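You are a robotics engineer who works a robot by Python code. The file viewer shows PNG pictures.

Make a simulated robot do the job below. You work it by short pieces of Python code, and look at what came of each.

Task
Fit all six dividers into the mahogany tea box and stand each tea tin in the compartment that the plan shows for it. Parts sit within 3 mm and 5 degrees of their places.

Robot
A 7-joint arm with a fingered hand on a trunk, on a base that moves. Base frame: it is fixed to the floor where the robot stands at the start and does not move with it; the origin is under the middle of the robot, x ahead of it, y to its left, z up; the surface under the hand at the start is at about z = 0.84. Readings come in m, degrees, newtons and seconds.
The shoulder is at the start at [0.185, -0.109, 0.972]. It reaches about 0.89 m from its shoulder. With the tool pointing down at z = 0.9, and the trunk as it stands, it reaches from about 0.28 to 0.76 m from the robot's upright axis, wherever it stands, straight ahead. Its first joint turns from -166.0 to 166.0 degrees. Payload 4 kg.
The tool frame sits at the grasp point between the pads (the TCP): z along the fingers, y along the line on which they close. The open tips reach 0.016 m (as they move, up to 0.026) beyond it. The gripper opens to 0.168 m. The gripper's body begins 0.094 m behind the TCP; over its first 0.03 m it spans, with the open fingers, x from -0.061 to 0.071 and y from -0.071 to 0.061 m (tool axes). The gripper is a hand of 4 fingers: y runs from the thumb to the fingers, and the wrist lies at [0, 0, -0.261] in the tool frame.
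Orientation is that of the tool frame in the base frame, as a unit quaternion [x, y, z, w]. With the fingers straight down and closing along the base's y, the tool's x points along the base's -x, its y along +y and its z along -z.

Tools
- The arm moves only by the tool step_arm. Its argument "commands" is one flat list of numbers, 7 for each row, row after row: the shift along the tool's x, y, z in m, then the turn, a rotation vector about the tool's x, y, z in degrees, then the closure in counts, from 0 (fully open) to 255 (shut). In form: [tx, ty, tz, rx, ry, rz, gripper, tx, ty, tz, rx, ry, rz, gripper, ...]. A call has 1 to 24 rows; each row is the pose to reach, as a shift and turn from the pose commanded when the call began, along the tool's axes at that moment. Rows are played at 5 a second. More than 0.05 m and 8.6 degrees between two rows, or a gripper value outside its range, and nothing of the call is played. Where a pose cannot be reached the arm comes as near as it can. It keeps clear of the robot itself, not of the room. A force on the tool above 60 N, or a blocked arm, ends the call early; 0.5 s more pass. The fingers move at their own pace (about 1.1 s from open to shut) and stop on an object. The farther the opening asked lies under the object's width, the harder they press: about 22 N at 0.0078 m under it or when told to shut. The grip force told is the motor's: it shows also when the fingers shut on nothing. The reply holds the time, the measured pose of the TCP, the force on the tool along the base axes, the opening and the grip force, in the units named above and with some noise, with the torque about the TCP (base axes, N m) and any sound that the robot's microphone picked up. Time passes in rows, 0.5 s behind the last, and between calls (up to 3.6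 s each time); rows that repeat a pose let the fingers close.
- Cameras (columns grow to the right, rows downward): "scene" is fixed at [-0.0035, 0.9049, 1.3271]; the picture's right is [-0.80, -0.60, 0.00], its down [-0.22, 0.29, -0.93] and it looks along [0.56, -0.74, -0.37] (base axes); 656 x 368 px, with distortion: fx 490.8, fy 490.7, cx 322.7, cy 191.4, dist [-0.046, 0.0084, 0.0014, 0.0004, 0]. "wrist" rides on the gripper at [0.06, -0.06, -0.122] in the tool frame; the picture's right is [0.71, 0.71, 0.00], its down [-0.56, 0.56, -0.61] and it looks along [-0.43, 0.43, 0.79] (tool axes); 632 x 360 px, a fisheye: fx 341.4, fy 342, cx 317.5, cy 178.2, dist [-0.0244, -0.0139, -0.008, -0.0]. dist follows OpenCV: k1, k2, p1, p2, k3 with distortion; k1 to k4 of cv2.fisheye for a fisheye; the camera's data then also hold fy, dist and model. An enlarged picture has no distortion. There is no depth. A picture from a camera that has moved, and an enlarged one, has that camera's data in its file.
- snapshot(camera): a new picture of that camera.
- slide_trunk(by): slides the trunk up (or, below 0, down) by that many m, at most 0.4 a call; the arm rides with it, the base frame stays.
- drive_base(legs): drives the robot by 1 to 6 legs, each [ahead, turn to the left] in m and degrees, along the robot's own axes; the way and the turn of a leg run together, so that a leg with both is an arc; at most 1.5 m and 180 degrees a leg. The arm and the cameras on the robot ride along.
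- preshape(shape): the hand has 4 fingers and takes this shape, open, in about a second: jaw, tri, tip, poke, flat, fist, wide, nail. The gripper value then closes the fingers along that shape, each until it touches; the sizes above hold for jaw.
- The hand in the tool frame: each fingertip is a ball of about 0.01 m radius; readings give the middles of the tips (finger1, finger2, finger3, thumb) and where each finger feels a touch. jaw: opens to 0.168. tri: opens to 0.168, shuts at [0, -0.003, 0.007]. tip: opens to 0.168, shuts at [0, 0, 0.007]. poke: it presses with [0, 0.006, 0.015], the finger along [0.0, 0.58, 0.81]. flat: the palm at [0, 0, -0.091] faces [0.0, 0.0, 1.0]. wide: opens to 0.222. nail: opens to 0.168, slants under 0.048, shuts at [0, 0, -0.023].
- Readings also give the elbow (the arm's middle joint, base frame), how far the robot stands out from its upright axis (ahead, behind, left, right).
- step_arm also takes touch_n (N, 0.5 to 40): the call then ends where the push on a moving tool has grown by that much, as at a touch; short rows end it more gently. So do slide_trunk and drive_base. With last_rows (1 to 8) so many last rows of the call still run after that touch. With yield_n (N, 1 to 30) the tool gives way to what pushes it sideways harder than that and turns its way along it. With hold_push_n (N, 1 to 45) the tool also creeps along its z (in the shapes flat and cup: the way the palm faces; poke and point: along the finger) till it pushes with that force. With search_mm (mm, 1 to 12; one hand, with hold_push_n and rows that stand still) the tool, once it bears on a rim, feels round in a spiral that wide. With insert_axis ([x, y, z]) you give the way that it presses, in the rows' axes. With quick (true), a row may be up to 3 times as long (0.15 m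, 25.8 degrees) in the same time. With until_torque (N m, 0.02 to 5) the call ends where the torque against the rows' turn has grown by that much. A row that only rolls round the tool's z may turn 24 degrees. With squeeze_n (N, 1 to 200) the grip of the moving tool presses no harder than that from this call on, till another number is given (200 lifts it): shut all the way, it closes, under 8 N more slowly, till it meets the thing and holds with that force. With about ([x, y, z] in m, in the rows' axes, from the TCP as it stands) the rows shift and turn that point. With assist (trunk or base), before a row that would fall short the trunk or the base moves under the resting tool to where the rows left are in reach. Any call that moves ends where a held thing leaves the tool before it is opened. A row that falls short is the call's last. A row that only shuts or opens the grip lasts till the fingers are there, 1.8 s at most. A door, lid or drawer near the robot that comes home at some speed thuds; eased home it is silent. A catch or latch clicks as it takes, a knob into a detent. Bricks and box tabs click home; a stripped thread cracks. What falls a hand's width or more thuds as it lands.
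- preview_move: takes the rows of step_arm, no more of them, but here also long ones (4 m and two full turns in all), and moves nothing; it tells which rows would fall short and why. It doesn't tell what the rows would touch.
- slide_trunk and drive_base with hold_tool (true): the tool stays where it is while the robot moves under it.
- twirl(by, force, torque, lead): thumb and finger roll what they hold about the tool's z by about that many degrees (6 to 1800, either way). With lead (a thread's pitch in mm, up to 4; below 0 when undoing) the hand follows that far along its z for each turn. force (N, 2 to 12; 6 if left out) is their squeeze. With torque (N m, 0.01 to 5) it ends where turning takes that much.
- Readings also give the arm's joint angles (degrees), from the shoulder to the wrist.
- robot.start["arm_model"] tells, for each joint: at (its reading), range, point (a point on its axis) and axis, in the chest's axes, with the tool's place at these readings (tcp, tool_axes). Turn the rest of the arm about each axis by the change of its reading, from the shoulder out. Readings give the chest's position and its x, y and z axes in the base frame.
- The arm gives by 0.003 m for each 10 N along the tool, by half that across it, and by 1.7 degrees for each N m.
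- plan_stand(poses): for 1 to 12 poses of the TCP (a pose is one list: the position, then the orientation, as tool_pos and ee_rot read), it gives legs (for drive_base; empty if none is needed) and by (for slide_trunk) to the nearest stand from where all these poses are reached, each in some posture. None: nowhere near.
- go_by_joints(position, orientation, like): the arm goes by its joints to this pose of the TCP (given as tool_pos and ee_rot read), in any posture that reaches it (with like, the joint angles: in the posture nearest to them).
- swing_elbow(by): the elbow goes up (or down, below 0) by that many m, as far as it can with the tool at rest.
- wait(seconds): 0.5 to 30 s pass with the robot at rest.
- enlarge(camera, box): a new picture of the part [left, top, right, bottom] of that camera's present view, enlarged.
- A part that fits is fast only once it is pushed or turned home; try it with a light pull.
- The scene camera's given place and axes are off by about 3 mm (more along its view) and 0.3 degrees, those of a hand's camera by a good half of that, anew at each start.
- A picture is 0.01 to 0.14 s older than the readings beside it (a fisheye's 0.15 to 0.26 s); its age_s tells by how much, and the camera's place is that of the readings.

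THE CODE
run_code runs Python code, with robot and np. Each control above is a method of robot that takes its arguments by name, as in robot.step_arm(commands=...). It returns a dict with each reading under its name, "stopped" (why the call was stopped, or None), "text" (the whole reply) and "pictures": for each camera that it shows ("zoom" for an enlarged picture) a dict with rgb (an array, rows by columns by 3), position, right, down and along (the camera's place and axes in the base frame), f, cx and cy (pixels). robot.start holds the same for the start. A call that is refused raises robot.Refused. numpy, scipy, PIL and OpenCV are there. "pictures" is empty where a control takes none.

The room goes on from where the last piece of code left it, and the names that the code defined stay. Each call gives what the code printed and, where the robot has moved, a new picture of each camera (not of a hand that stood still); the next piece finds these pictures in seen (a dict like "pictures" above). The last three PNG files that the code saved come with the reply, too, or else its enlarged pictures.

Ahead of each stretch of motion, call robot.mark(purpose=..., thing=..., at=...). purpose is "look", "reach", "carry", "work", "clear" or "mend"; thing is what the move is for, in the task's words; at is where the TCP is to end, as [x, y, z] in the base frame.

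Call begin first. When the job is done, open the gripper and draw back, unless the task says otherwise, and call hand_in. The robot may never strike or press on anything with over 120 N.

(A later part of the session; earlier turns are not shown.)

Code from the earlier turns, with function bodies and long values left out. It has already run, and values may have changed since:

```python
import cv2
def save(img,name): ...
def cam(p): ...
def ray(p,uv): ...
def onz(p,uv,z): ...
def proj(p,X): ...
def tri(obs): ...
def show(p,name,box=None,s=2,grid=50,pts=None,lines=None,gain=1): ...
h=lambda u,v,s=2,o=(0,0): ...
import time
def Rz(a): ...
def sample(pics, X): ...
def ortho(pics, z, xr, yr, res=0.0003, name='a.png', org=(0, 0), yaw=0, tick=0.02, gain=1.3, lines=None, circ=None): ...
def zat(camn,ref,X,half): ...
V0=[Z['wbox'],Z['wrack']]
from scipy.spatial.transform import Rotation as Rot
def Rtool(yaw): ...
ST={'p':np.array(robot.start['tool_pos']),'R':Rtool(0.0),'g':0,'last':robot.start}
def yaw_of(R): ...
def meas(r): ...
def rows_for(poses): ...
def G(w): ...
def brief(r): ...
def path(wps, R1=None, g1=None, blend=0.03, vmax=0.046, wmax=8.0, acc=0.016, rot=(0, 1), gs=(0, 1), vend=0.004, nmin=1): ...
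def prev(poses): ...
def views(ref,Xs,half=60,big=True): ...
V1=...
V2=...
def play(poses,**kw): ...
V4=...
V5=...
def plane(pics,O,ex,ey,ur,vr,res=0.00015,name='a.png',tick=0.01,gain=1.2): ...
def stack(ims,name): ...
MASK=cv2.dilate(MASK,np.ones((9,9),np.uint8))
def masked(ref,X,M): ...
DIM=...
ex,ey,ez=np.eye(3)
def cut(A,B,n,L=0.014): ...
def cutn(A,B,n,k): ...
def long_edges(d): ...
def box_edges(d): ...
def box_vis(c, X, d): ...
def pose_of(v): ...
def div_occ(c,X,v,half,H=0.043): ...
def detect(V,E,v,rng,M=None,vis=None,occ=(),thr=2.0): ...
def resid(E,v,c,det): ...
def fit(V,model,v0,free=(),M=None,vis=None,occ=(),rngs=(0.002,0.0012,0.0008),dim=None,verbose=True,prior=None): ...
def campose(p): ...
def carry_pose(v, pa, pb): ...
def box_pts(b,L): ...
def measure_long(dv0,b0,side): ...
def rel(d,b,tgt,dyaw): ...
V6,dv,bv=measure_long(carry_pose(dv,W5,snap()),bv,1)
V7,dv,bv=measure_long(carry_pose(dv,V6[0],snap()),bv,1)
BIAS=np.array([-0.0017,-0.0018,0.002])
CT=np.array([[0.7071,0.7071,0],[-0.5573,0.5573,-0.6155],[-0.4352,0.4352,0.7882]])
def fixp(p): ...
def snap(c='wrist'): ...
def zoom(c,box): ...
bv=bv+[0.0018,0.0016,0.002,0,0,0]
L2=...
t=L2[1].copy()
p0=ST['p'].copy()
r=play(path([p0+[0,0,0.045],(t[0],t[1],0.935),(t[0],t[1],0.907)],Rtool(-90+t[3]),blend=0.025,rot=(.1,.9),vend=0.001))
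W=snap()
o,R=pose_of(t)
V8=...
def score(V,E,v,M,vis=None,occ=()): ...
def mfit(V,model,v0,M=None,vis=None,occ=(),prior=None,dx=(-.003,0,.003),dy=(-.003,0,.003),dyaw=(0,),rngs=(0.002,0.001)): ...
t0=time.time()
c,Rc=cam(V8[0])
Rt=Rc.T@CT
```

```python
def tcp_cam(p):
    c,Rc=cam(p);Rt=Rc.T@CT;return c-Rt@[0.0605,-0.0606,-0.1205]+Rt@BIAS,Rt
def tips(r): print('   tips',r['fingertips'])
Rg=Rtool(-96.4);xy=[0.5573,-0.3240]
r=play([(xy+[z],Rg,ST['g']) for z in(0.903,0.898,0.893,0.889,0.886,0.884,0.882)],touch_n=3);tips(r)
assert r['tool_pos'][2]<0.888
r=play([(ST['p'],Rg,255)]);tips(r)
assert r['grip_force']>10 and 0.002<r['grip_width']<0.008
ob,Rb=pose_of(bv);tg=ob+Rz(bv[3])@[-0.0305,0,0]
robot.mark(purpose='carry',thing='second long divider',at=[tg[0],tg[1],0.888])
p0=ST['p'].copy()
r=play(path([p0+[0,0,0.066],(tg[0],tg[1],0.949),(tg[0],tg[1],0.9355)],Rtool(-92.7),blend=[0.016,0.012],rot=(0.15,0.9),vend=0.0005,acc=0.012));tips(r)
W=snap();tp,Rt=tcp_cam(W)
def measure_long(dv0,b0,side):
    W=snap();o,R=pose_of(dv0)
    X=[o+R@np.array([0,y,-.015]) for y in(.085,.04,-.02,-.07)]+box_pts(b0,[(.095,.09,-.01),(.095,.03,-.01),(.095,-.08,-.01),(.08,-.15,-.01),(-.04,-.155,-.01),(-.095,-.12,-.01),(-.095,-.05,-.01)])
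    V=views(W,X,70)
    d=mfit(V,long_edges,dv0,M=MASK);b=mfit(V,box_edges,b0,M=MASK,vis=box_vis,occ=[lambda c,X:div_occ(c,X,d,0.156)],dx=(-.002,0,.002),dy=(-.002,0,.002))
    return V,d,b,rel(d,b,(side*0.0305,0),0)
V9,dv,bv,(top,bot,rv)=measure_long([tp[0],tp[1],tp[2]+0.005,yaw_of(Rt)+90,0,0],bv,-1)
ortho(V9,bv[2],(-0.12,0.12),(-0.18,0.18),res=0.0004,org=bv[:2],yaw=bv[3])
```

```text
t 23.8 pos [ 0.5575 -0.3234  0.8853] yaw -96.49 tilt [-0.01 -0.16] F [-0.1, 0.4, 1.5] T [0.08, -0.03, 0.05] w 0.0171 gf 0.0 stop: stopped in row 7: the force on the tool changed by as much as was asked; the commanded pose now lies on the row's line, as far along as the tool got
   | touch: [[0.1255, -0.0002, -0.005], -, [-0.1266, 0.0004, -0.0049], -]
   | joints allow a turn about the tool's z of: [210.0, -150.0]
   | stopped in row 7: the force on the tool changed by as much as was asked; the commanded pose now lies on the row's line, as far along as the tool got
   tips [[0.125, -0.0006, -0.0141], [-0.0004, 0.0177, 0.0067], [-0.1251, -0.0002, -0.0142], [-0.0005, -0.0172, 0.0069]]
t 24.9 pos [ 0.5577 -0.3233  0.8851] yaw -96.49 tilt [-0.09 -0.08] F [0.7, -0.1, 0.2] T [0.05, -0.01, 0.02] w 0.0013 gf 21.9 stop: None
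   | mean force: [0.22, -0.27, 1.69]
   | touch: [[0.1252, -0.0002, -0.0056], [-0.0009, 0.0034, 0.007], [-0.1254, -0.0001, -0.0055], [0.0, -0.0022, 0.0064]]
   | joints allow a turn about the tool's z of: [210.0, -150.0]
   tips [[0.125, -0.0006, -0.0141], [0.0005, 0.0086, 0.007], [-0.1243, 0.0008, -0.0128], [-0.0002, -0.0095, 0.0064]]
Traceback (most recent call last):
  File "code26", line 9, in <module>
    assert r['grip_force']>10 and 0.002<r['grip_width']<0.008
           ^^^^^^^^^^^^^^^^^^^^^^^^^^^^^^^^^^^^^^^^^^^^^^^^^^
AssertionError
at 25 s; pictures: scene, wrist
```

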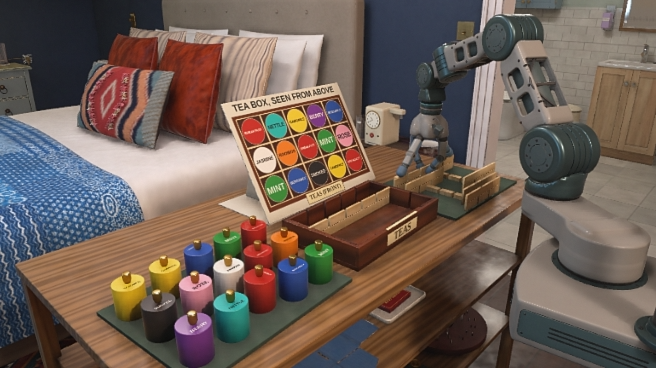

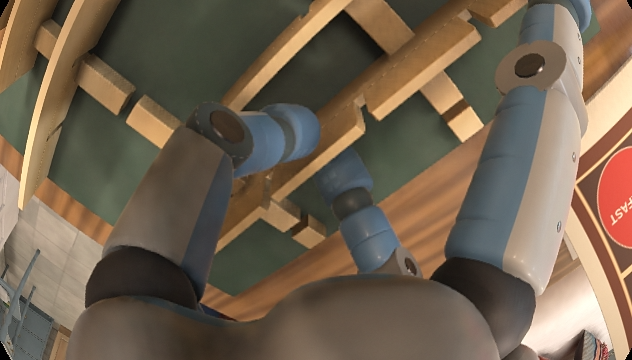

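```python
cv2.fillPoly(MASK,[np.array([(85,290),(185,115),(215,98),(245,108),(300,100),(324,120),(322,150),(290,168),(240,182),(222,230),(203,320)])+200],1)
ob,Rb=pose_of(bv);tg=ob+Rz(bv[3])@[-0.0305,0,0]
robot.mark(purpose='carry',thing='second long divider',at=[tg[0],tg[1],0.888])
p0=ST['p'].copy()
r=play(path([p0+[0,0,0.066],(tg[0],tg[1],0.949),(tg[0],tg[1],0.9355)],Rtool(-92.7),blend=[0.016,0.012],rot=(0.15,0.9),vend=0.0005,acc=0.012));tips(r)
W=snap();tp,Rt=tcp_cam(W)
def measure_long(dv0,b0,side):
    W=snap();o,R=pose_of(dv0)
    X=[o+R@np.array([0,y,-.015]) for y in(.085,.04,-.02,-.07)]+box_pts(b0,[(.095,.09,-.01),(.095,.03,-.01),(.095,-.08,-.01),(.08,-.15,-.01),(-.04,-.155,-.01),(-.095,-.12,-.01),(-.095,-.05,-.01)])
    V=views(W,X,70)
    d=mfit(V,long_edges,dv0,M=MASK);b=mfit(V,box_edges,b0,M=MASK,vis=box_vis,occ=[lambda c,X:div_occ(c,X,d,0.156)],dx=(-.002,0,.002),dy=(-.002,0,.002))
    return V,d,b,rel(d,b,(side*0.0305,0),0)
V9,dv,bv,(top,bot,rv)=measure_long([tp[0],tp[1],tp[2]+0.005,yaw_of(Rt)+90,0,0],bv,-1)
ortho(V9,bv[2],(-0.12,0.12),(-0.18,0.18),res=0.0004,org=bv[:2],yaw=bv[3])
```

```text
t 27.9 pos [0.4998 0.0437 0.9347] yaw -92.75 tilt [-0.32  0.01] F [0.5, 0.6, -0.2] T [0.0, -0.01, -0.02] w 0.0012 gf 22.4 stop: None
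   | touch: [[0.1241, 0.0001, -0.006], [-0.0005, 0.0026, 0.0069], [-0.1247, 0.0001, -0.0055], [0.0001, -0.0016, 0.0059]]
   | joints allow a turn about the tool's z of: [170.0, -200.0]
   tips [[0.1239, -0.0006, -0.0132], [-0.0008, 0.008, 0.0074], [-0.1235, -0.0002, -0.0125], [0.0002, -0.0077, 0.0044]]
fit [ 0.5015  0.0448  0.9399 -2.5083 -0.0217  1.4512] n 41 inl 39 mad 0.057 sd [0.08 0.08 0.16 0.08 0.16 0.11] {}
fit [ 0.5318  0.0458  0.8926 -2.51   -0.1764 -0.152 ] n 31 inl 26 mad 0.044 sd [0.06 0.11 0.15 0.03 0.06 0.1 ] {}
in box frame, mm: top [ 0.42 -2.53 47.43] bottom [-0.76 -2.42  5.24] pitch,roll,yaw [0.15 1.6  0.  ]
at 28 s; pictures: scene, wrist, a.png
```

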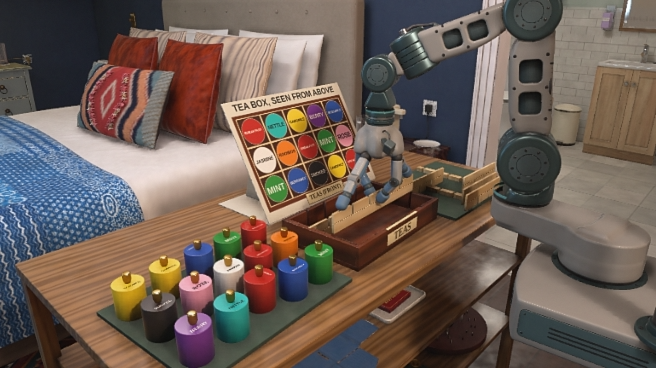

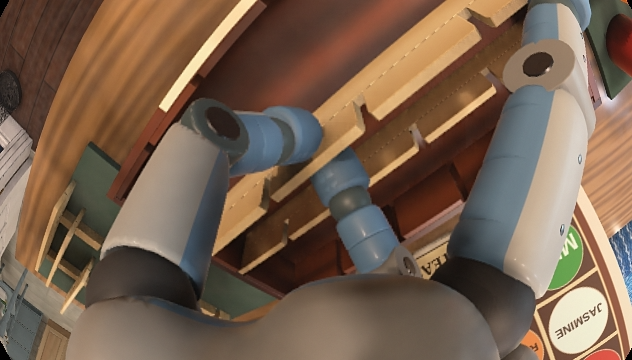

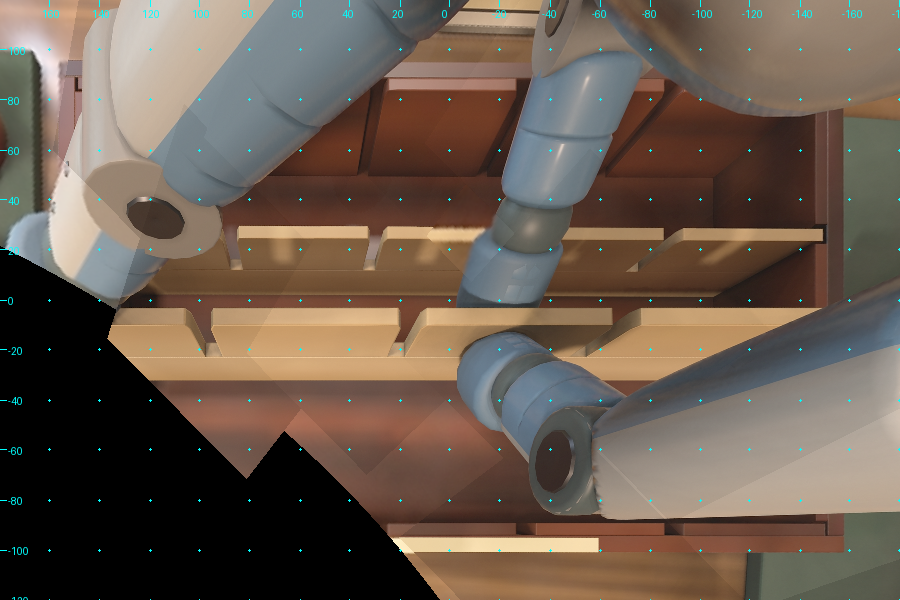

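```python
r=robot.wait(seconds=0.5);ST['last']=r;brief(r)
BOX=np.array([0.5312,0.043,0.892,-2.55,0,0])
def measure_long(dv0,b0,side):
    W=snap();o,R=pose_of(dv0)
    X=[o+R@np.array([0,y,-.015]) for y in(.085,.04,-.02,-.07)]+box_pts(b0,[(.095,.03,-.01),(.095,-.05,-.01),(.08,-.15,-.01),(.03,-.15,-.01),(.03,.05,-.01),(.03,-.06,-.01),(-.095,-.12,-.01),(-.095,-.05,-.01),(-.095,0,-.01)])
    V=views(W,X,70)
    d=mfit(V,long_edges,dv0,M=MASK);b=mfit(V,box_edges,b0,M=MASK,vis=box_vis,occ=[lambda c,X:div_occ(c,X,d,0.156)],dx=(-.002,0,.002),dy=(-.002,0,.002))
    return V,d,b,rel(d,b,(side*0.0305,0),0)
V9,dv,bv,(top,bot,rv)=measure_long(dv,BOX,-1)
l1=mfit(V9,long_edges,np.r_[box_pts(bv,[(.0305,0,0)])[0],bv[3],0,0],M=MASK,occ=[lambda c,X:div_occ(c,X,dv,0.156)],dx=(0,),dy=(0,));rel(l1,bv,(.0305,0),0)
ortho(V9,bv[2],(-0.12,0.12),(-0.18,0.18),res=0.0004,org=bv[:2],yaw=bv[3])
```

```text
t 28.4 pos [0.4999 0.0434 0.9349] yaw -92.75 tilt [-0.16  0.  ] F [-0.7, 0.3, 0.0] T [-0.01, -0.03, 0.03] w 0.0012 gf 21.8 stop: None
   | mean force: [-0.01, -0.05, -0.06]
   | touch: [[0.1239, -0.0001, -0.0062], [-0.0001, 0.0029, 0.0057], [-0.1239, -0.0001, -0.0045], [0.0007, -0.0016, 0.0055]]
fit [ 0.5016  0.0445  0.9401 -2.5007 -0.0037  1.4551] n 41 inl 39 mad 0.050 sd [0.08 0.08 0.16 0.08 0.15 0.11] {}
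fit [ 0.5324  0.0432  0.8922 -2.6375  0.1559  0.2126] n 42 inl 39 mad 0.053 sd [0.06 0.07 0.16 0.02 0.04 0.07] {}
in box frame, mm: top [-0.5   0.05 47.75] bottom [-1.42 -0.07  5.56] pitch,roll,yaw [-0.16  1.24  0.13]
fit [ 0.5627  0.0419  0.8918 -2.687   0.1439 -0.3851] n 54 inl 53 mad 0.034 sd [0.1  0.05 0.14 0.06 0.09 0.07] {}
in box frame, mm: top [-0.16  0.16 -0.25] bottom [  0.28   0.15 -42.45] pitch,roll,yaw [-0.01 -0.6  -0.05]
at 28 s; pictures: scene, wrist, a.png
```

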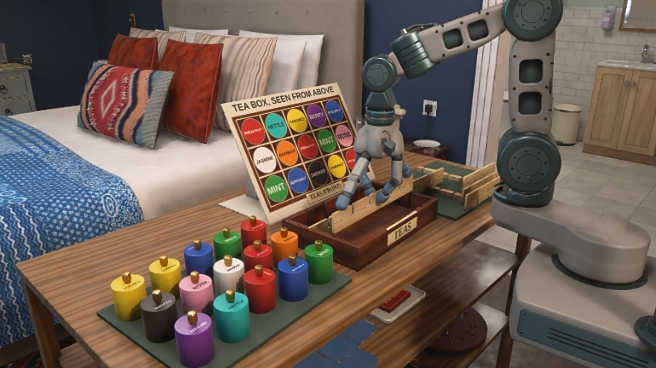

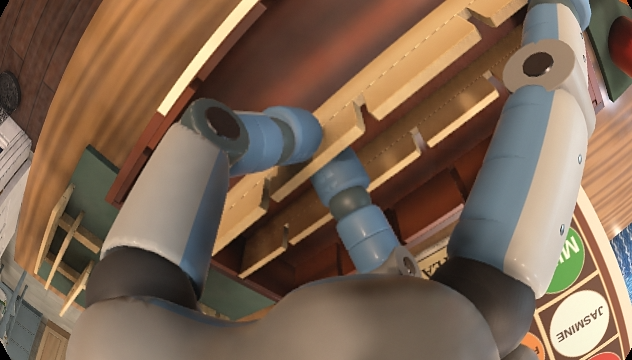

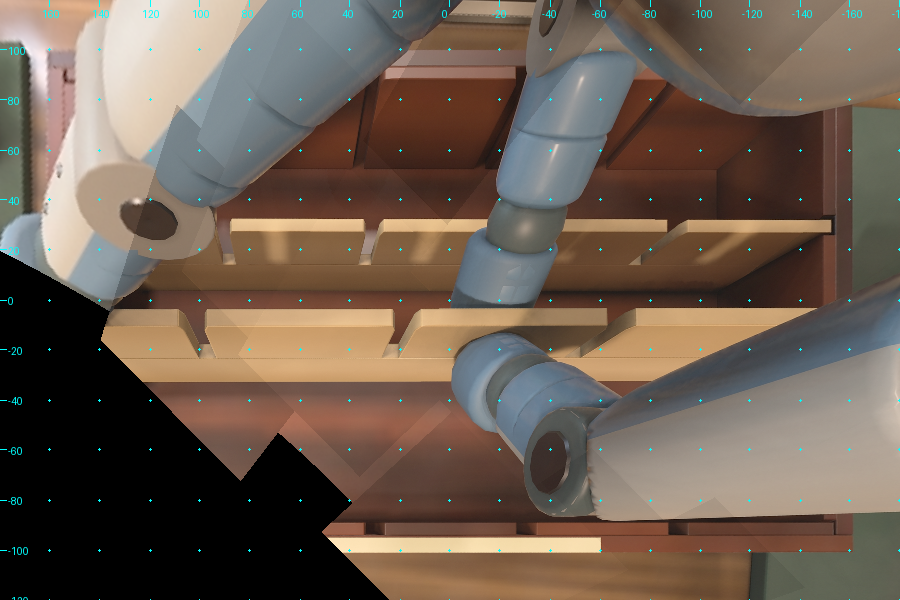

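```python
def insert(d,b,tgt,dyaw,k=0.8,touch=5,extra=0.003):
    o,R=pose_of(d);ob,Rb=pose_of(b);top,bot,rv=rel(d,b,tgt,dyaw)
    Rt=Rb@Rz(dyaw);D=Rot.from_rotvec(Rt@(-rv*[k,k,1]),degrees=True).as_matrix()
    B=o-R[:,2]*DIM['H'];Bt=B-Rb@np.r_[bot[:2],0]
    tp=tcp_cam(VV[0])[0];p1=ST['p']+(Bt+D@(tp-B)-tp);R1=D@ST['R']
    print('shift',(p1-ST['p'])*1e3)
    g=bot[2];tot=top[2]+extra
    ds=[0.15*g,0.45*g,0.75*g,g+0.001,g+0.004];ds+=list(np.linspace(ds[-1],tot,int(np.ceil((tot-ds[-1])/0.005))+1)[1:])
    ps=[(p1-[0,0,x],R1,255) for x in ds]
    r=play(ps,touch_n=touch);print('went down',p1[2]-ST['p'][2],'of',top[2]);return r
VV=V9
r=insert(dv,bv,(-0.0305,0),0)
V10,dv,bv,_=measure_long(carry_pose(dv,V9[0],snap()),bv,-1)
zs=zoom('scene',[285,160,445,250]);show(zs,'a.png',s=1.5,grid=0,gain=1.3)
```

```text
in box frame, mm: top [-0.5   0.05 47.75] bottom [-1.42 -0.07  5.56] pitch,roll,yaw [-0.16  1.24  0.13]
shift [ 0.762  -0.0463 -0.0108]
t 32.0 pos [0.5013 0.0443 0.887 ] yaw -92.84 tilt [-0.1  -0.89] F [-0.7, -0.8, 1.1] T [-0.01, 0.0, -0.06] w 0.0013 gf 22.0 stop: stopped in row 14: the force on the tool changed by as much as was asked; the commanded pose now lies on the row's line, as far along as the tool got
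   | touch: [[0.1239, 0.0003, -0.007], [0.0004, 0.0028, 0.0052], [-0.1242, 0.0, -0.0052], [0.0, -0.0025, 0.0066]]
   | joints allow a turn about the tool's z of: [170.0, -200.0]
   | stopped in row 14: the force on the tool changed by as much as was asked; the commanded pose now lies on the row's line, as far along as the tool got
went down 0.04848924954633438 of 0.04774683789100683
fit [ 0.5017  0.0454  0.8911 -2.5296  0.0496  0.431 ] n 40 inl 39 mad 0.039 sd [0.07 0.07 0.14 0.07 0.14 0.11] {}
fit [ 0.5316  0.0448  0.8919 -2.5383 -0.2485  0.3956] n 31 inl 31 mad 0.031 sd [0.05 0.09 0.12 0.03 0.04 0.1 ] {}
in box frame, mm: top [ 0.57 -0.73 -1.  ] bottom [  0.55  -0.51 -43.2 ] pitch,roll,yaw [0.3  0.04 0.01]
at 32 s; pictures: scene, wrist, a.png
```

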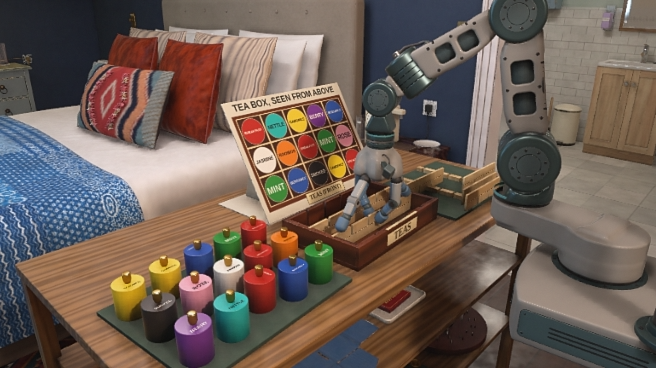

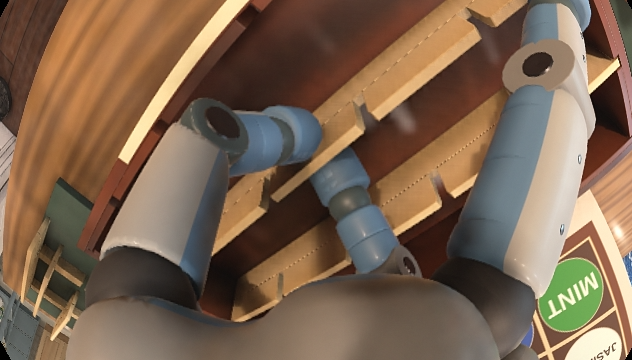

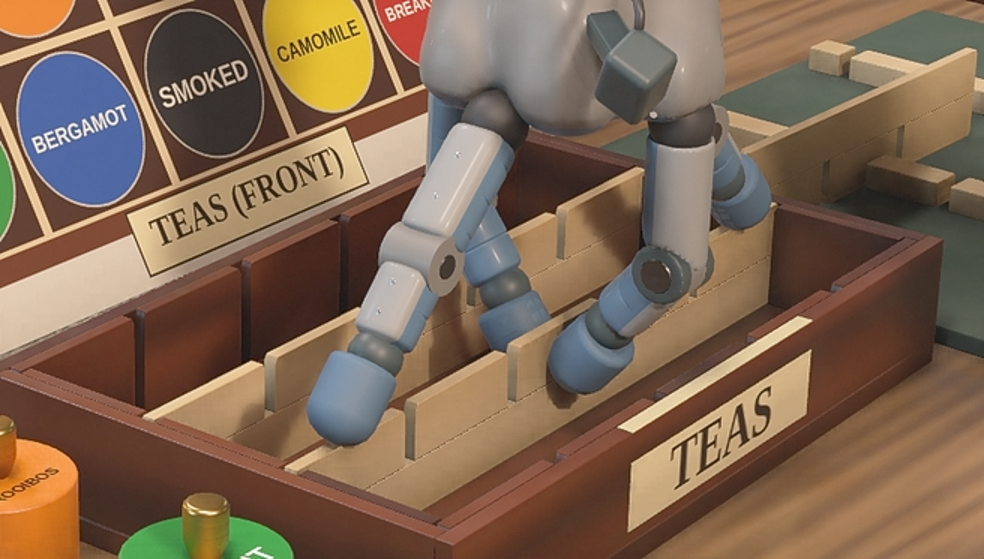

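```python
def ease(ps):
    # two short last rows, so that the pictures behind the move are taken at rest
    a,b=ps[-2],ps[-1];d=np.array(b[0])-np.array(a[0])
    return ps[:-1]+[(b[0]-0.2*d,b[1],b[2]),(b[0]-0.02*d,b[1],b[2]),b]
DIM['L']=0.187;DIM['Lt']=0.1835
def short_edges(d):
    p,t,w,H,sd,L,Lt=[d[k] for k in('p','t','w','H','sd','L','Lt')];E=[]
    for x in(t/2,-t/2): E+=cutn((x,-.088,0),(x,.088,0),ex,14)
    for i in(-1,0,1): E+=cutn((-t/2,i*p-p/2+.006,-H),(-t/2,i*p+p/2-.006,-H),ez,4)
    for s in(-1,1):
        for q in(-1,1): E+=cutn((-t/2,s*p/2+q*w/2,-H+sd-.001),(-t/2,s*p/2+q*w/2,-H+.004),ey,2)
        E+=cutn((-t/2,s*p/2-w/2+.001,-H+sd),(-t/2,s*p/2+w/2-.001,-H+sd),ez,1)
        E+=cutn((-t/2,s*L/2,-.005),(-t/2,s*L/2,-H+.005),ey,3)
        E+=cutn((-t/2+.0007,s*Lt/2,0),(t/2-.0007,s*Lt/2,0),ey,1)
    return E
def rk(x,y): return (np.array([0.53,-0.325,0])+Rz(-6.25)@[x,y,0])[:2]
S1=np.r_[rk(-0.0155,0.071)+[0.0007,0],0.889,-5.4,0,0];print(S1)
robot.mark(purpose='clear',thing='second long divider',at=list(ST['p']+[0,0,0.04]))
p0=ST['p'].copy()
r=play([(p0,ST['R'],G(0.018))])
robot.mark(purpose='reach',thing='first short divider',at=[S1[0],S1[1],0.887])
r=play(ease(path([p0+[0,0,0.045],(S1[0],S1[1]-0.002,0.932),(S1[0],S1[1]-0.002,0.911)],Rtool(-90+S1[3]),blend=[0.025,0.02],rot=(.1,.9))));tips(r)
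def look_short(v):
    W=snap();o,R=pose_of(v)
    return views(W,[o+R@np.array([0,y,-.015]) for y in(.085,.04,-.02,-.07)],70)
V11=look_short(S1)+views(snap(),[(0.42,-0.4,0.88),(0.39,-0.33,0.88),(0.385,-0.28,0.88)],70)[1:]
s1=mfit(V11,short_edges,S1,M=MASK,prior=[0,0,0.1,0,.3,.1],dy=(-.006,-.003,0,.003,.006))
fit(V11,short_edges,s1,M=MASK,free=('L','Lt','w','sd','H'),prior=[0,0,0.1,0,.3,.1])
print(tcp_cam(V11[0])[0],yaw_of(tcp_cam(V11[0])[1]))
o,R=pose_of(s1)
stack([ortho(V11,0.8885,(-0.19,0.03),(-0.17,0.2),res=0.0003,org=(0.53,-0.325),yaw=-6.25,name=None),plane(V11,o-R[:,0]*0.0025,-R[:,1],R[:,2],(-0.11,0.11),(-0.05,0.012),res=0.00018,name=None)],'a.png')
```

```text
[ 0.523  -0.2527  0.889  -5.4     0.      0.    ]
t 33.1 pos [0.5012 0.0444 0.8874] yaw -92.84 tilt [-0.1  -0.89] F [-0.5, -0.5, 2.0] T [0.06, 0.0, -0.06] w 0.0192 gf 0.1 stop: None
   | mean force: [-0.26, 0.33, 1.62]
   | touch: [[0.1254, -0.0008, -0.0054], -, [-0.1243, 0.0002, -0.0053], -]
   | joints allow a turn about the tool's z of: [170.0, -200.0]
t 35.9 pos [ 0.5237 -0.2536  0.9127] yaw -95.27 tilt [0.41 0.06] F [-0.2, 0.4, -0.1] T [0.03, -0.01, 0.03] w 0.0191 gf 0.1 stop: None
   | joints allow a turn about the tool's z of: [200.0, -160.0]
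   tips [[0.1248, 0.0, -0.0135], [-0.0005, 0.0192, 0.0057], [-0.1242, 0.0004, -0.0127], [0.0002, -0.0194, 0.0073]]
fit [ 0.5241 -0.2495  0.8905 -5.9678  0.1349 -0.2781] n 30 inl 35 mad 0.015 sd [0.15 0.16 0.36 0.11 0.25 0.09] {}
fit [ 0.524  -0.2494  0.8907 -5.9535  0.1674 -0.181 ] n 30 inl 36 mad 0.011 sd [0.36 0.34 0.9  0.11 0.27 0.59] {'L': np.float64(186.55), 'Lt': np.float64(185.3), 'w': np.float64(5.78), 'sd': np.float64(21.15), 'H': np.float64(41.91)}
[ 0.5227 -0.2536  0.9123] -95.24627328249684
at 36 s; pictures: scene, wrist, a.png
```

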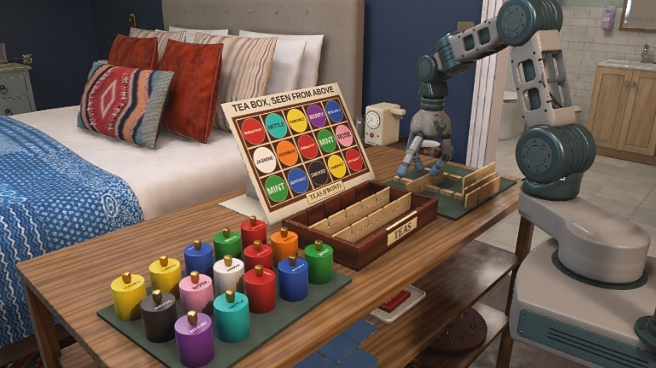

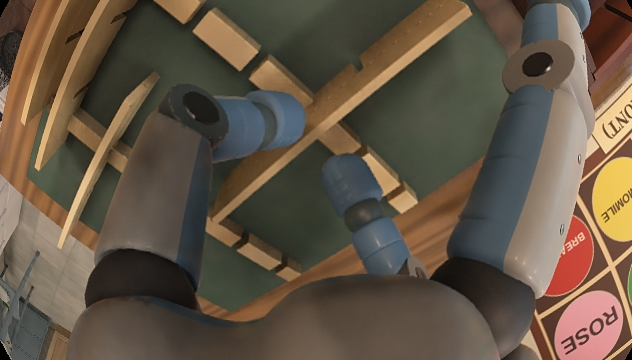

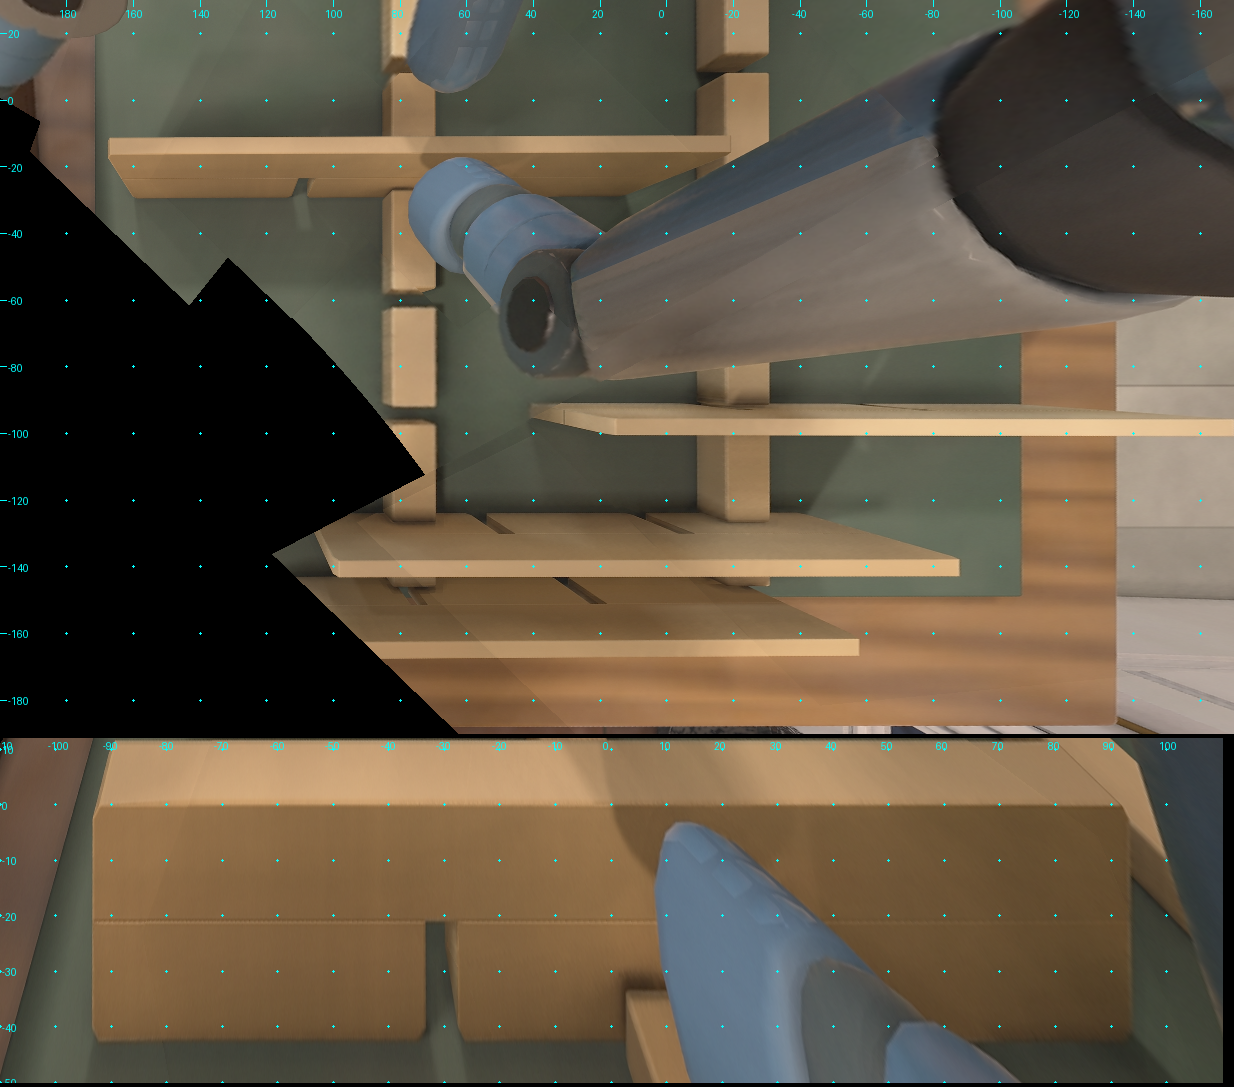

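```python
DIM.update(L=0.1866,Lt=0.1846,w=0.0058,sd=0.0213,H=0.042)
def grid_edges(d):
    E=box_edges(d);p,t,w,m,sd=[d[k] for k in('p','t','w','m','sd')]
    for s in(-1,1):
        x0=s*p/2
        for i in range(-2,3):
            a,b=i*p-p/2+0.006,i*p+p/2-0.006
            for x in(t/2,-t/2): E+=cutn((x0+x,a,0),(x0+x,b,0),ex,3)
        for c in(-1.5*p,-.5*p,.5*p,1.5*p):
            for q in(-1,1): E+=cutn((x0-t/2+.0007,c+q*m/2,0),(x0+t/2-.0007,c+q*m/2,0),ey,1)
    return E
PLACED=[]
def grid_vis(c,X,d):
    ok=box_vis(c,X,d)
    for ax,vals in((0,(-.0305,.0305)),(1,PLACED)):
        for v in vals:
            for e in(-.0035,.0035):
                t=(v+e-c[ax])/(X[:,ax]-c[ax]+1e-12);z=c[2]+(X[:,2]-c[2])*t
                ok&=~((t>0)&(t<1)&(z<0.001)&(X[:,2]<-0.003))
    return ok
def measure_short(dv0,b0,ys,seek=(-.003,0,.003)):
    W=snap();o,R=pose_of(dv0);tp,Rt=tcp_cam(W)
    X=[tp+Rt@np.array([x,0,.012]) for x in(.085,.04,-.02,-.07)]
    X+=[tp+Rt@np.array([x,y,.05]) for x,y in((.03,-.04),(-.03,-.08),(-.1,-.07),(-.03,-.13),(.04,.04),(.09,.04),(-.1,.04),(.04,.1),(-.03,.06))]
    V=views(W,X,70)
    d=mfit(V,short_edges,dv0,M=MASK,dy=seek);b=mfit(V,grid_edges,b0,M=MASK,vis=grid_vis,occ=[lambda c,X:div_occ(c,X,d,0.094)],dx=(-.002,0,.002),dy=(-.002,0,.002))
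    return V,d,b,rel(d,b,(0,ys),90)
def grip_at(xy,yaw,z,ztop=0.906):
    Rg=Rtool(yaw);zs=list(np.linspace(ztop,z+0.001,int(np.ceil((ztop-z-0.001)/0.005))+1))+[z]
    r=play([(list(xy)+[q],Rg,ST['g']) for q in zs],touch_n=3)
    assert ST['p'][2]<z+0.003
    r=play([(ST['p'],Rg,255)]);tips(r)
    assert r['grip_force']>10
    return r
def carry_short(ys,off,name,hz=0.9355):
    # off: where the divider's middle lies along the tool's x
    Rt=Rtool(BOX[3]);tg=box_pts(BOX,[(0,ys,0)])[0]-Rt[:,0]*off
    robot.mark(purpose='carry',thing=name,at=[tg[0],tg[1],0.888])
    p0=ST['p'].copy()
    ps=ease(path([p0+[0,0,0.066],(tg[0],tg[1],0.952),(tg[0],tg[1],hz)],Rt,blend=[0.016,0.012],rot=(0.11,0.93),acc=0.014,wmax=8.3))
    print(len(ps),'rows')
    if len(ps)>24: play(ps[:-24]);ps=ps[-24:]
    r=play(ps);tips(r)
    tp,Rt=tcp_cam(snap());o=tp+Rt@[off,0,-0.004]
    return [*o,yaw_of(Rt)+90,0,0]
BOX=np.array([0.5317,0.0435,0.892,-2.58,0,0])
grip_at((0.5242,-0.2533),-96.1,0.886)
g=carry_short(0.0915,0.003,'first short divider')
VV,dv,bv,(top,bot,rv)=measure_short(g,BOX,0.0915)
ortho(VV,bv[2],(-0.12,0.12),(-0.1,0.18),res=0.0004,org=bv[:2],yaw=bv[3])
```

```text
t 37.5 pos [ 0.5239 -0.2546  0.8842] yaw -96.00 tilt [ 0.24 -0.09] F [0.2, 0.1, 0.0] T [0.01, -0.03, -0.04] w 0.0191 gf 0.1 stop: None
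   | joints allow a turn about the tool's z of: [200.0, -160.0]
t 39.0 pos [ 0.5239 -0.2546  0.8841] yaw -96.00 tilt [ 0.24 -0.09] F [-0.1, 0.3, 0.0] T [-0.02, 0.0, -0.01] w 0.001 gf 22.4 stop: None
   | mean force: [-0.33, 0.07, 0.25]
   | touch: [-, [-0.0007, 0.004, 0.0065], -, [-0.0005, -0.0012, 0.0059]]
   | joints allow a turn about the tool's z of: [200.0, -160.0]
   tips [[0.114, 0.0007, -0.0039], [-0.0009, 0.0101, 0.0059], [-0.1125, -0.0002, -0.0039], [0.0, -0.0077, 0.0062]]
18 rows
t 42.8 pos [0.5395 0.136  0.9346] yaw -2.75 tilt [ 0.23 -0.01] F [0.9, 0.0, -0.2] T [-0.04, 0.0, 0.01] w 0.0009 gf 22.4 stop: None
   | touch: [[0.0956, 0.0002, -0.0037], [-0.0005, 0.004, 0.0061], [-0.0892, -0.0005, -0.007], [0.0001, -0.0005, 0.0064]]
   | joints allow a turn about the tool's z of: [250.0, -110.0]
   tips [[0.1072, 0.0004, -0.0003], [-0.0009, 0.0101, 0.0059], [-0.1026, 0.0001, 0.0026], [0.0, -0.0077, 0.0062]]
fit [ 0.5358  0.1368  0.9408 86.981  -1.168   2.5918] n 29 inl 29 mad 0.012 sd [0.25 0.22 0.44 0.21 0.39 0.12] {}
fit [ 0.5313  0.0435  0.8898 -2.6928  0.1048  0.0117] n 86 inl 64 mad 0.057 sd [0.06 0.07 0.09 0.03 0.05 0.04] {}
in box frame, mm: top [ 0.09  1.97 50.77] bottom [ 0.95 -0.01  8.83] pitch,roll,yaw [-1.17  2.7  -0.33]
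at 43 s; pictures: scene, wrist, a.png
```

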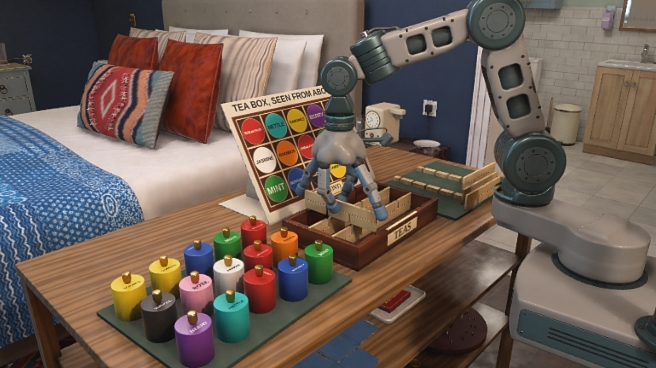

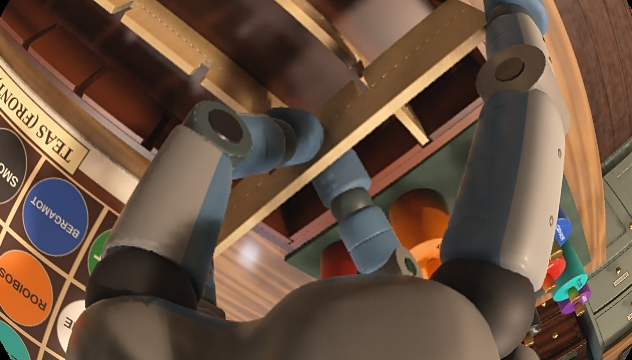

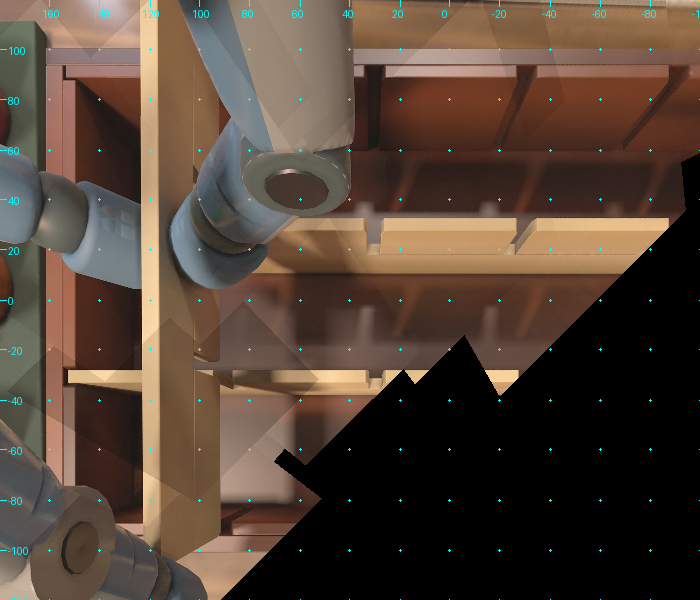

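```python
r=insert(dv,bv,(0,0.0915),90,k=0.85,touch=7);tips(r)
V12,dv,bv,_=measure_short(carry_pose(dv,VV[0],snap()),bv,0.0915,seek=(0,))
zs=zoom('scene',[285,160,445,250]);show(zs,'a.png',s=1.5,grid=0,gain=1.3)
```

```text
in box frame, mm: top [ 0.09  1.97 50.77] bottom [ 0.95 -0.01  8.83] pitch,roll,yaw [-1.17  2.7  -0.33]
shift [-0.3893 -1.3799 -0.0806]
t 45.8 pos [0.5384 0.1349 0.8987] yaw -2.42 tilt [2.31 0.75] F [3.0, -2.7, 1.7] T [-0.05, 0.1, 0.01] w 0.0007 gf 22.2 stop: stopped in row 13: the force on the tool changed by as much as was asked; the commanded pose now lies on the row's line, as far along as the tool got
   | touch: [[0.0993, -0.0009, 0.0011], [0.0003, 0.0041, 0.0056], [-0.098, 0.0005, 0.0049], [0.0001, -0.0021, 0.0063]]
   | joints allow a turn about the tool's z of: [250.0, -120.0]
   | stopped in row 13: the force on the tool changed by as much as was asked; the commanded pose now lies on the row's line, as far along as the tool got
went down 0.03671936018445743 of 0.05077482459078096
   tips [[0.1061, -0.0003, -0.0008], [-0.0009, 0.0101, 0.0059], [-0.1053, -0.0009, 0.0021], [0.0, -0.0077, 0.0062]]
fit [ 0.5337  0.1342  0.9048 86.9925 -0.8812  0.6094] n 28 inl 27 mad 0.021 sd [0.36 0.35 0.64 0.38 0.66 0.13] {}
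fit [ 0.5297  0.0427  0.8907 -2.6639  0.0004  0.1356] n 68 inl 56 mad 0.054 sd [0.05 0.06 0.1  0.03 0.04 0.05] {}
in box frame, mm: top [-0.24  0.07 14.12] bottom [  0.5   -0.38 -27.87] pitch,roll,yaw [-1.01  0.61 -0.34]
at 46 s; pictures: scene, wrist, a.png
```

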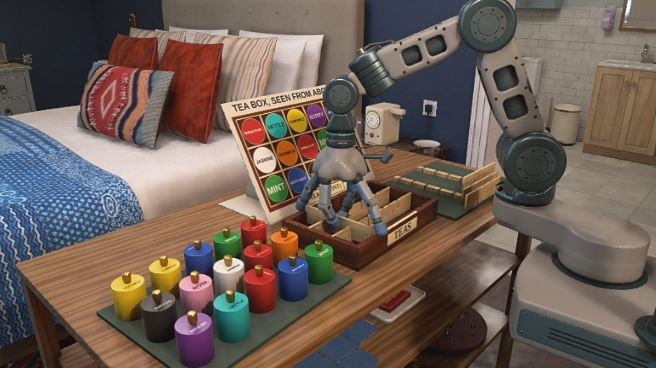

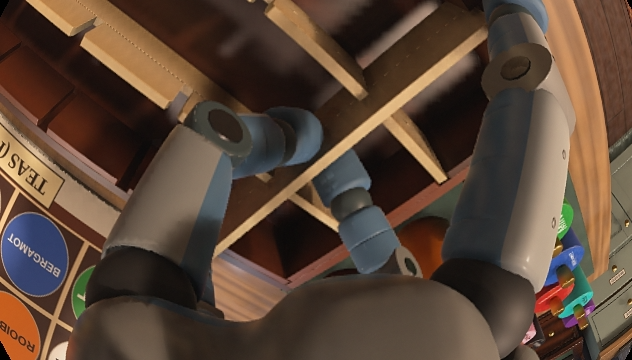

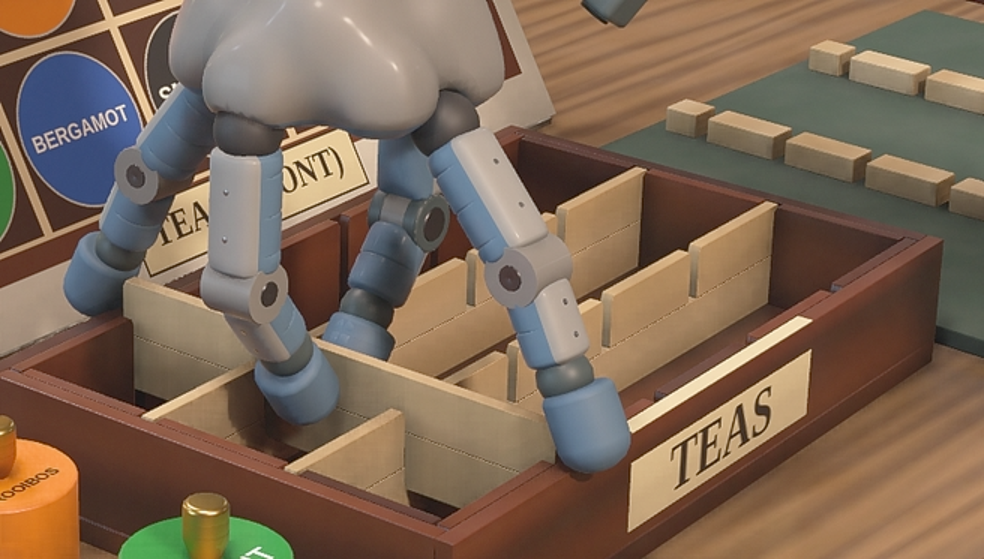

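```python
p1=ST['p']+[0.0003,0.0004,0]
r=play([(p1-[0,0,d],ST['R'],255) for d in(0.0005,0.002,0.005,0.008,0.011,0.014,0.016)],touch_n=8,squeeze_n=7);tips(r)
V12,dv,bv,_=measure_short(carry_pose(dv,V12[0],snap()),bv,0.0915,seek=(0,))
zs=zoom('scene',[285,160,445,250]);show(zs,'a.png',s=1.5,grid=0,gain=1.3)
```

```text
t 47.3 pos [0.5396 0.1337 0.8974] yaw -2.32 tilt [2.2  1.22] F [2.9, -0.7, 3.4] T [-0.02, 0.26, 0.0] w 0.0 gf 7.2 stop: stopped in row 5: the force on the tool changed by as much as was asked; the commanded pose now lies on the row's line, as far along as the tool got
   | touch: [[0.1031, -0.0004, 0.006], [0.0007, 0.0031, 0.0061], [-0.0977, 0.0004, 0.0029], [0.0004, -0.0022, 0.007]]
   | joints allow a turn about the tool's z of: [250.0, -120.0]
   | stopped in row 5: the force on the tool changed by as much as was asked; the commanded pose now lies on the row's line, as far along as the tool got
   tips [[0.1061, -0.0003, -0.0008], [-0.0009, 0.0101, 0.0059], [-0.1048, -0.0007, 0.0011], [0.0, -0.0086, 0.006]]
fit [ 0.5383  0.1341  0.9041 87.3426 -0.4975 -0.2293] n 27 inl 25 mad 0.023 sd [0.48 0.42 0.79 0.36 0.66 0.13] {}
fit [ 0.5315  0.0429  0.8923 -2.5696  0.074   0.1207] n 69 inl 59 mad 0.050 sd [0.05 0.06 0.09 0.03 0.04 0.04] {}
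in box frame, mm: top [ 2.75 -0.05 11.73] bottom [  3.2    0.06 -30.27] pitch,roll,yaw [-0.62 -0.15 -0.09]
at 47 s; pictures: scene, wrist, a.png
```

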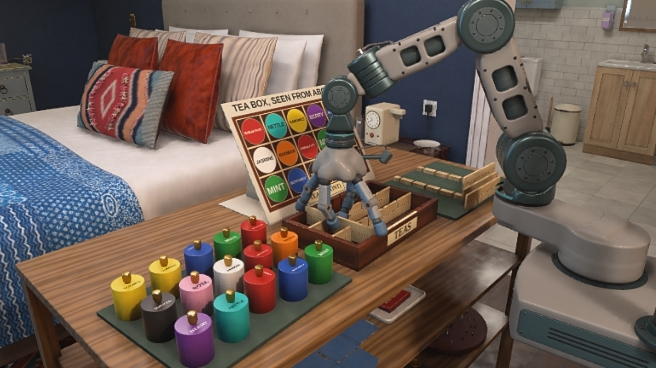

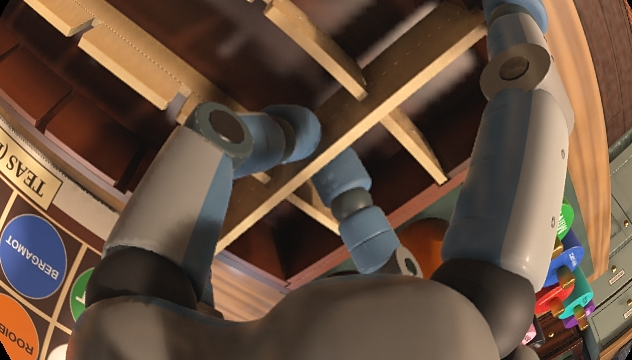

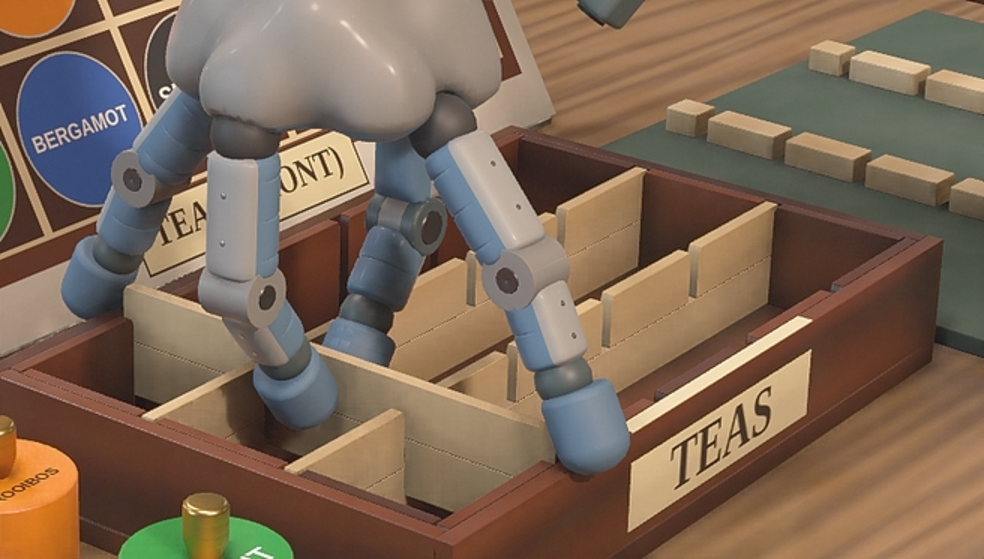

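```python
robot.mark(purpose='clear',thing='first short divider',at=list(ST['p']))
r=play([(ST['p'],ST['R'],G(0.018))]);tips(r)
zs=zoom('scene',[285,160,445,250]);show(zs,'a.png',s=1.5,grid=0,gain=1.3)
```

```text
t 49.4 pos [0.5397 0.1336 0.8976] yaw -2.44 tilt [2.21 1.56] F [-0.3, -0.5, 0.1] T [-0.01, -0.01, -0.02] w 0.0176 gf 0.1 stop: None
   | mean force: [0.12, -0.23, 0.54]
   | joints allow a turn about the tool's z of: [250.0, -120.0]
   tips [[0.1237, -0.0004, -0.0116], [0.0002, 0.0183, 0.007], [-0.1209, 0.0007, -0.0098], [0.0002, -0.0191, 0.0068]]
at 49 s; pictures: scene, wrist, a.png
```

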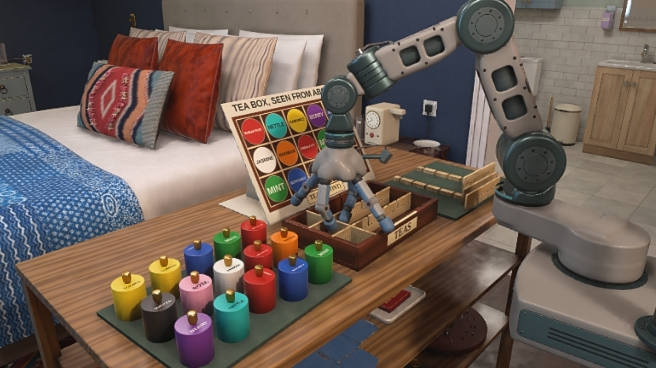

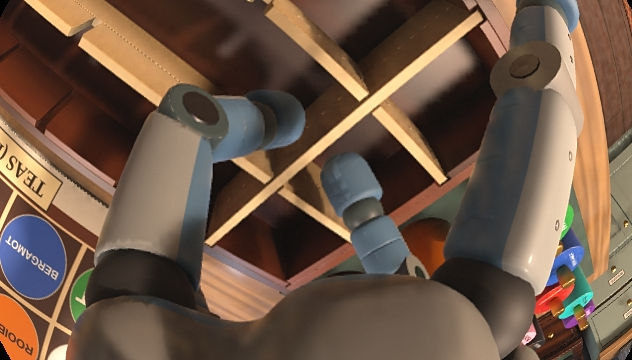

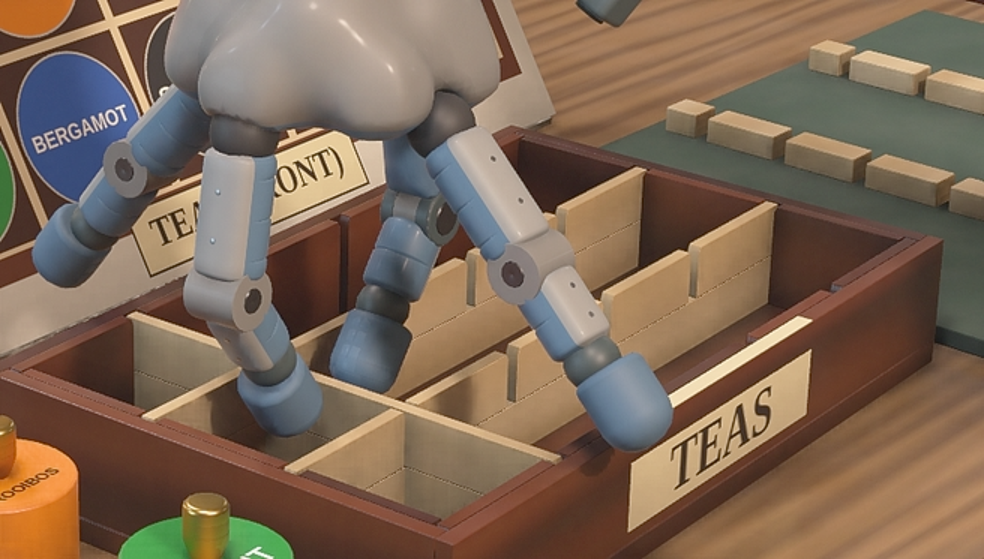

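```python
PLACED.append(0.0915)
def reach_div(S,name,off=0.0):
    o,R=pose_of(S);q=o+R[:,1]*off
    robot.mark(purpose='reach',thing=name,at=[q[0],q[1],0.887])
    p0=ST['p'].copy()
    ps=ease(path([(p0[0],p0[1],0.94),(q[0],q[1],0.935),(q[0],q[1],0.911)],Rtool(-90+S[3]),blend=[0.025,0.02],rot=(.06,.93),wmax=8.3))
    if len(ps)>24: play(ps[:-24]);ps=ps[-24:]
    r=play(ps);tips(r)
    W=snap();tp,Rt=tcp_cam(W)
    V=views(W,[tp+Rt@np.array([x,0,.035]) for x in(.085,.04,-.02,-.07)],70)
    s=mfit(V,short_edges,S,M=MASK,prior=[0,0,0.1,0,.3,.1],dy=(-.006,-.003,0,.003,.006))
    o,R=pose_of(s);q=o+R[:,1]*off
    xy=ST['p'][:2]+q[:2]-tp[:2];yaw=yaw_of(ST['R'])+(s[3]-90-yaw_of(Rt))
    print('correction mm',(q[:2]-tp[:2])*1e3,'yaw',yaw-yaw_of(ST['R']))
    return V,s,xy,yaw
S2=np.r_[rk(-0.098,-0.0775),0.889,-6.25,0,0]
V13,s2,xy,yaw=reach_div(S2,'second short divider')
ortho(V13,0.889,(-0.19,-0.05),(-0.19,0.06),res=0.0003,org=(0.53,-0.325),yaw=-6.25)
```

```text
t 53.4 pos [ 0.425  -0.3907  0.9106] yaw -96.16 tilt [ 0.08 -0.09] F [0.2, 0.6, -0.8] T [0.01, 0.01, 0.01] w 0.0178 gf 0.1 stop: None
   | joints allow a turn about the tool's z of: [220.0, -140.0]
   tips [[0.1238, 0.0002, -0.0127], [0.0002, 0.0183, 0.007], [-0.1244, 0.0008, -0.0126], [0.0002, -0.0191, 0.0068]]
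fit [ 0.4237 -0.3907  0.8899 -6.3045 -0.1732 -0.2888] n 25 inl 30 mad 0.013 sd [0.14 0.17 0.34 0.12 0.27 0.11] {}
correction mm [-0.6964  1.1613] yaw -0.15785832581316583
at 53 s; pictures: scene, wrist, a.png
```

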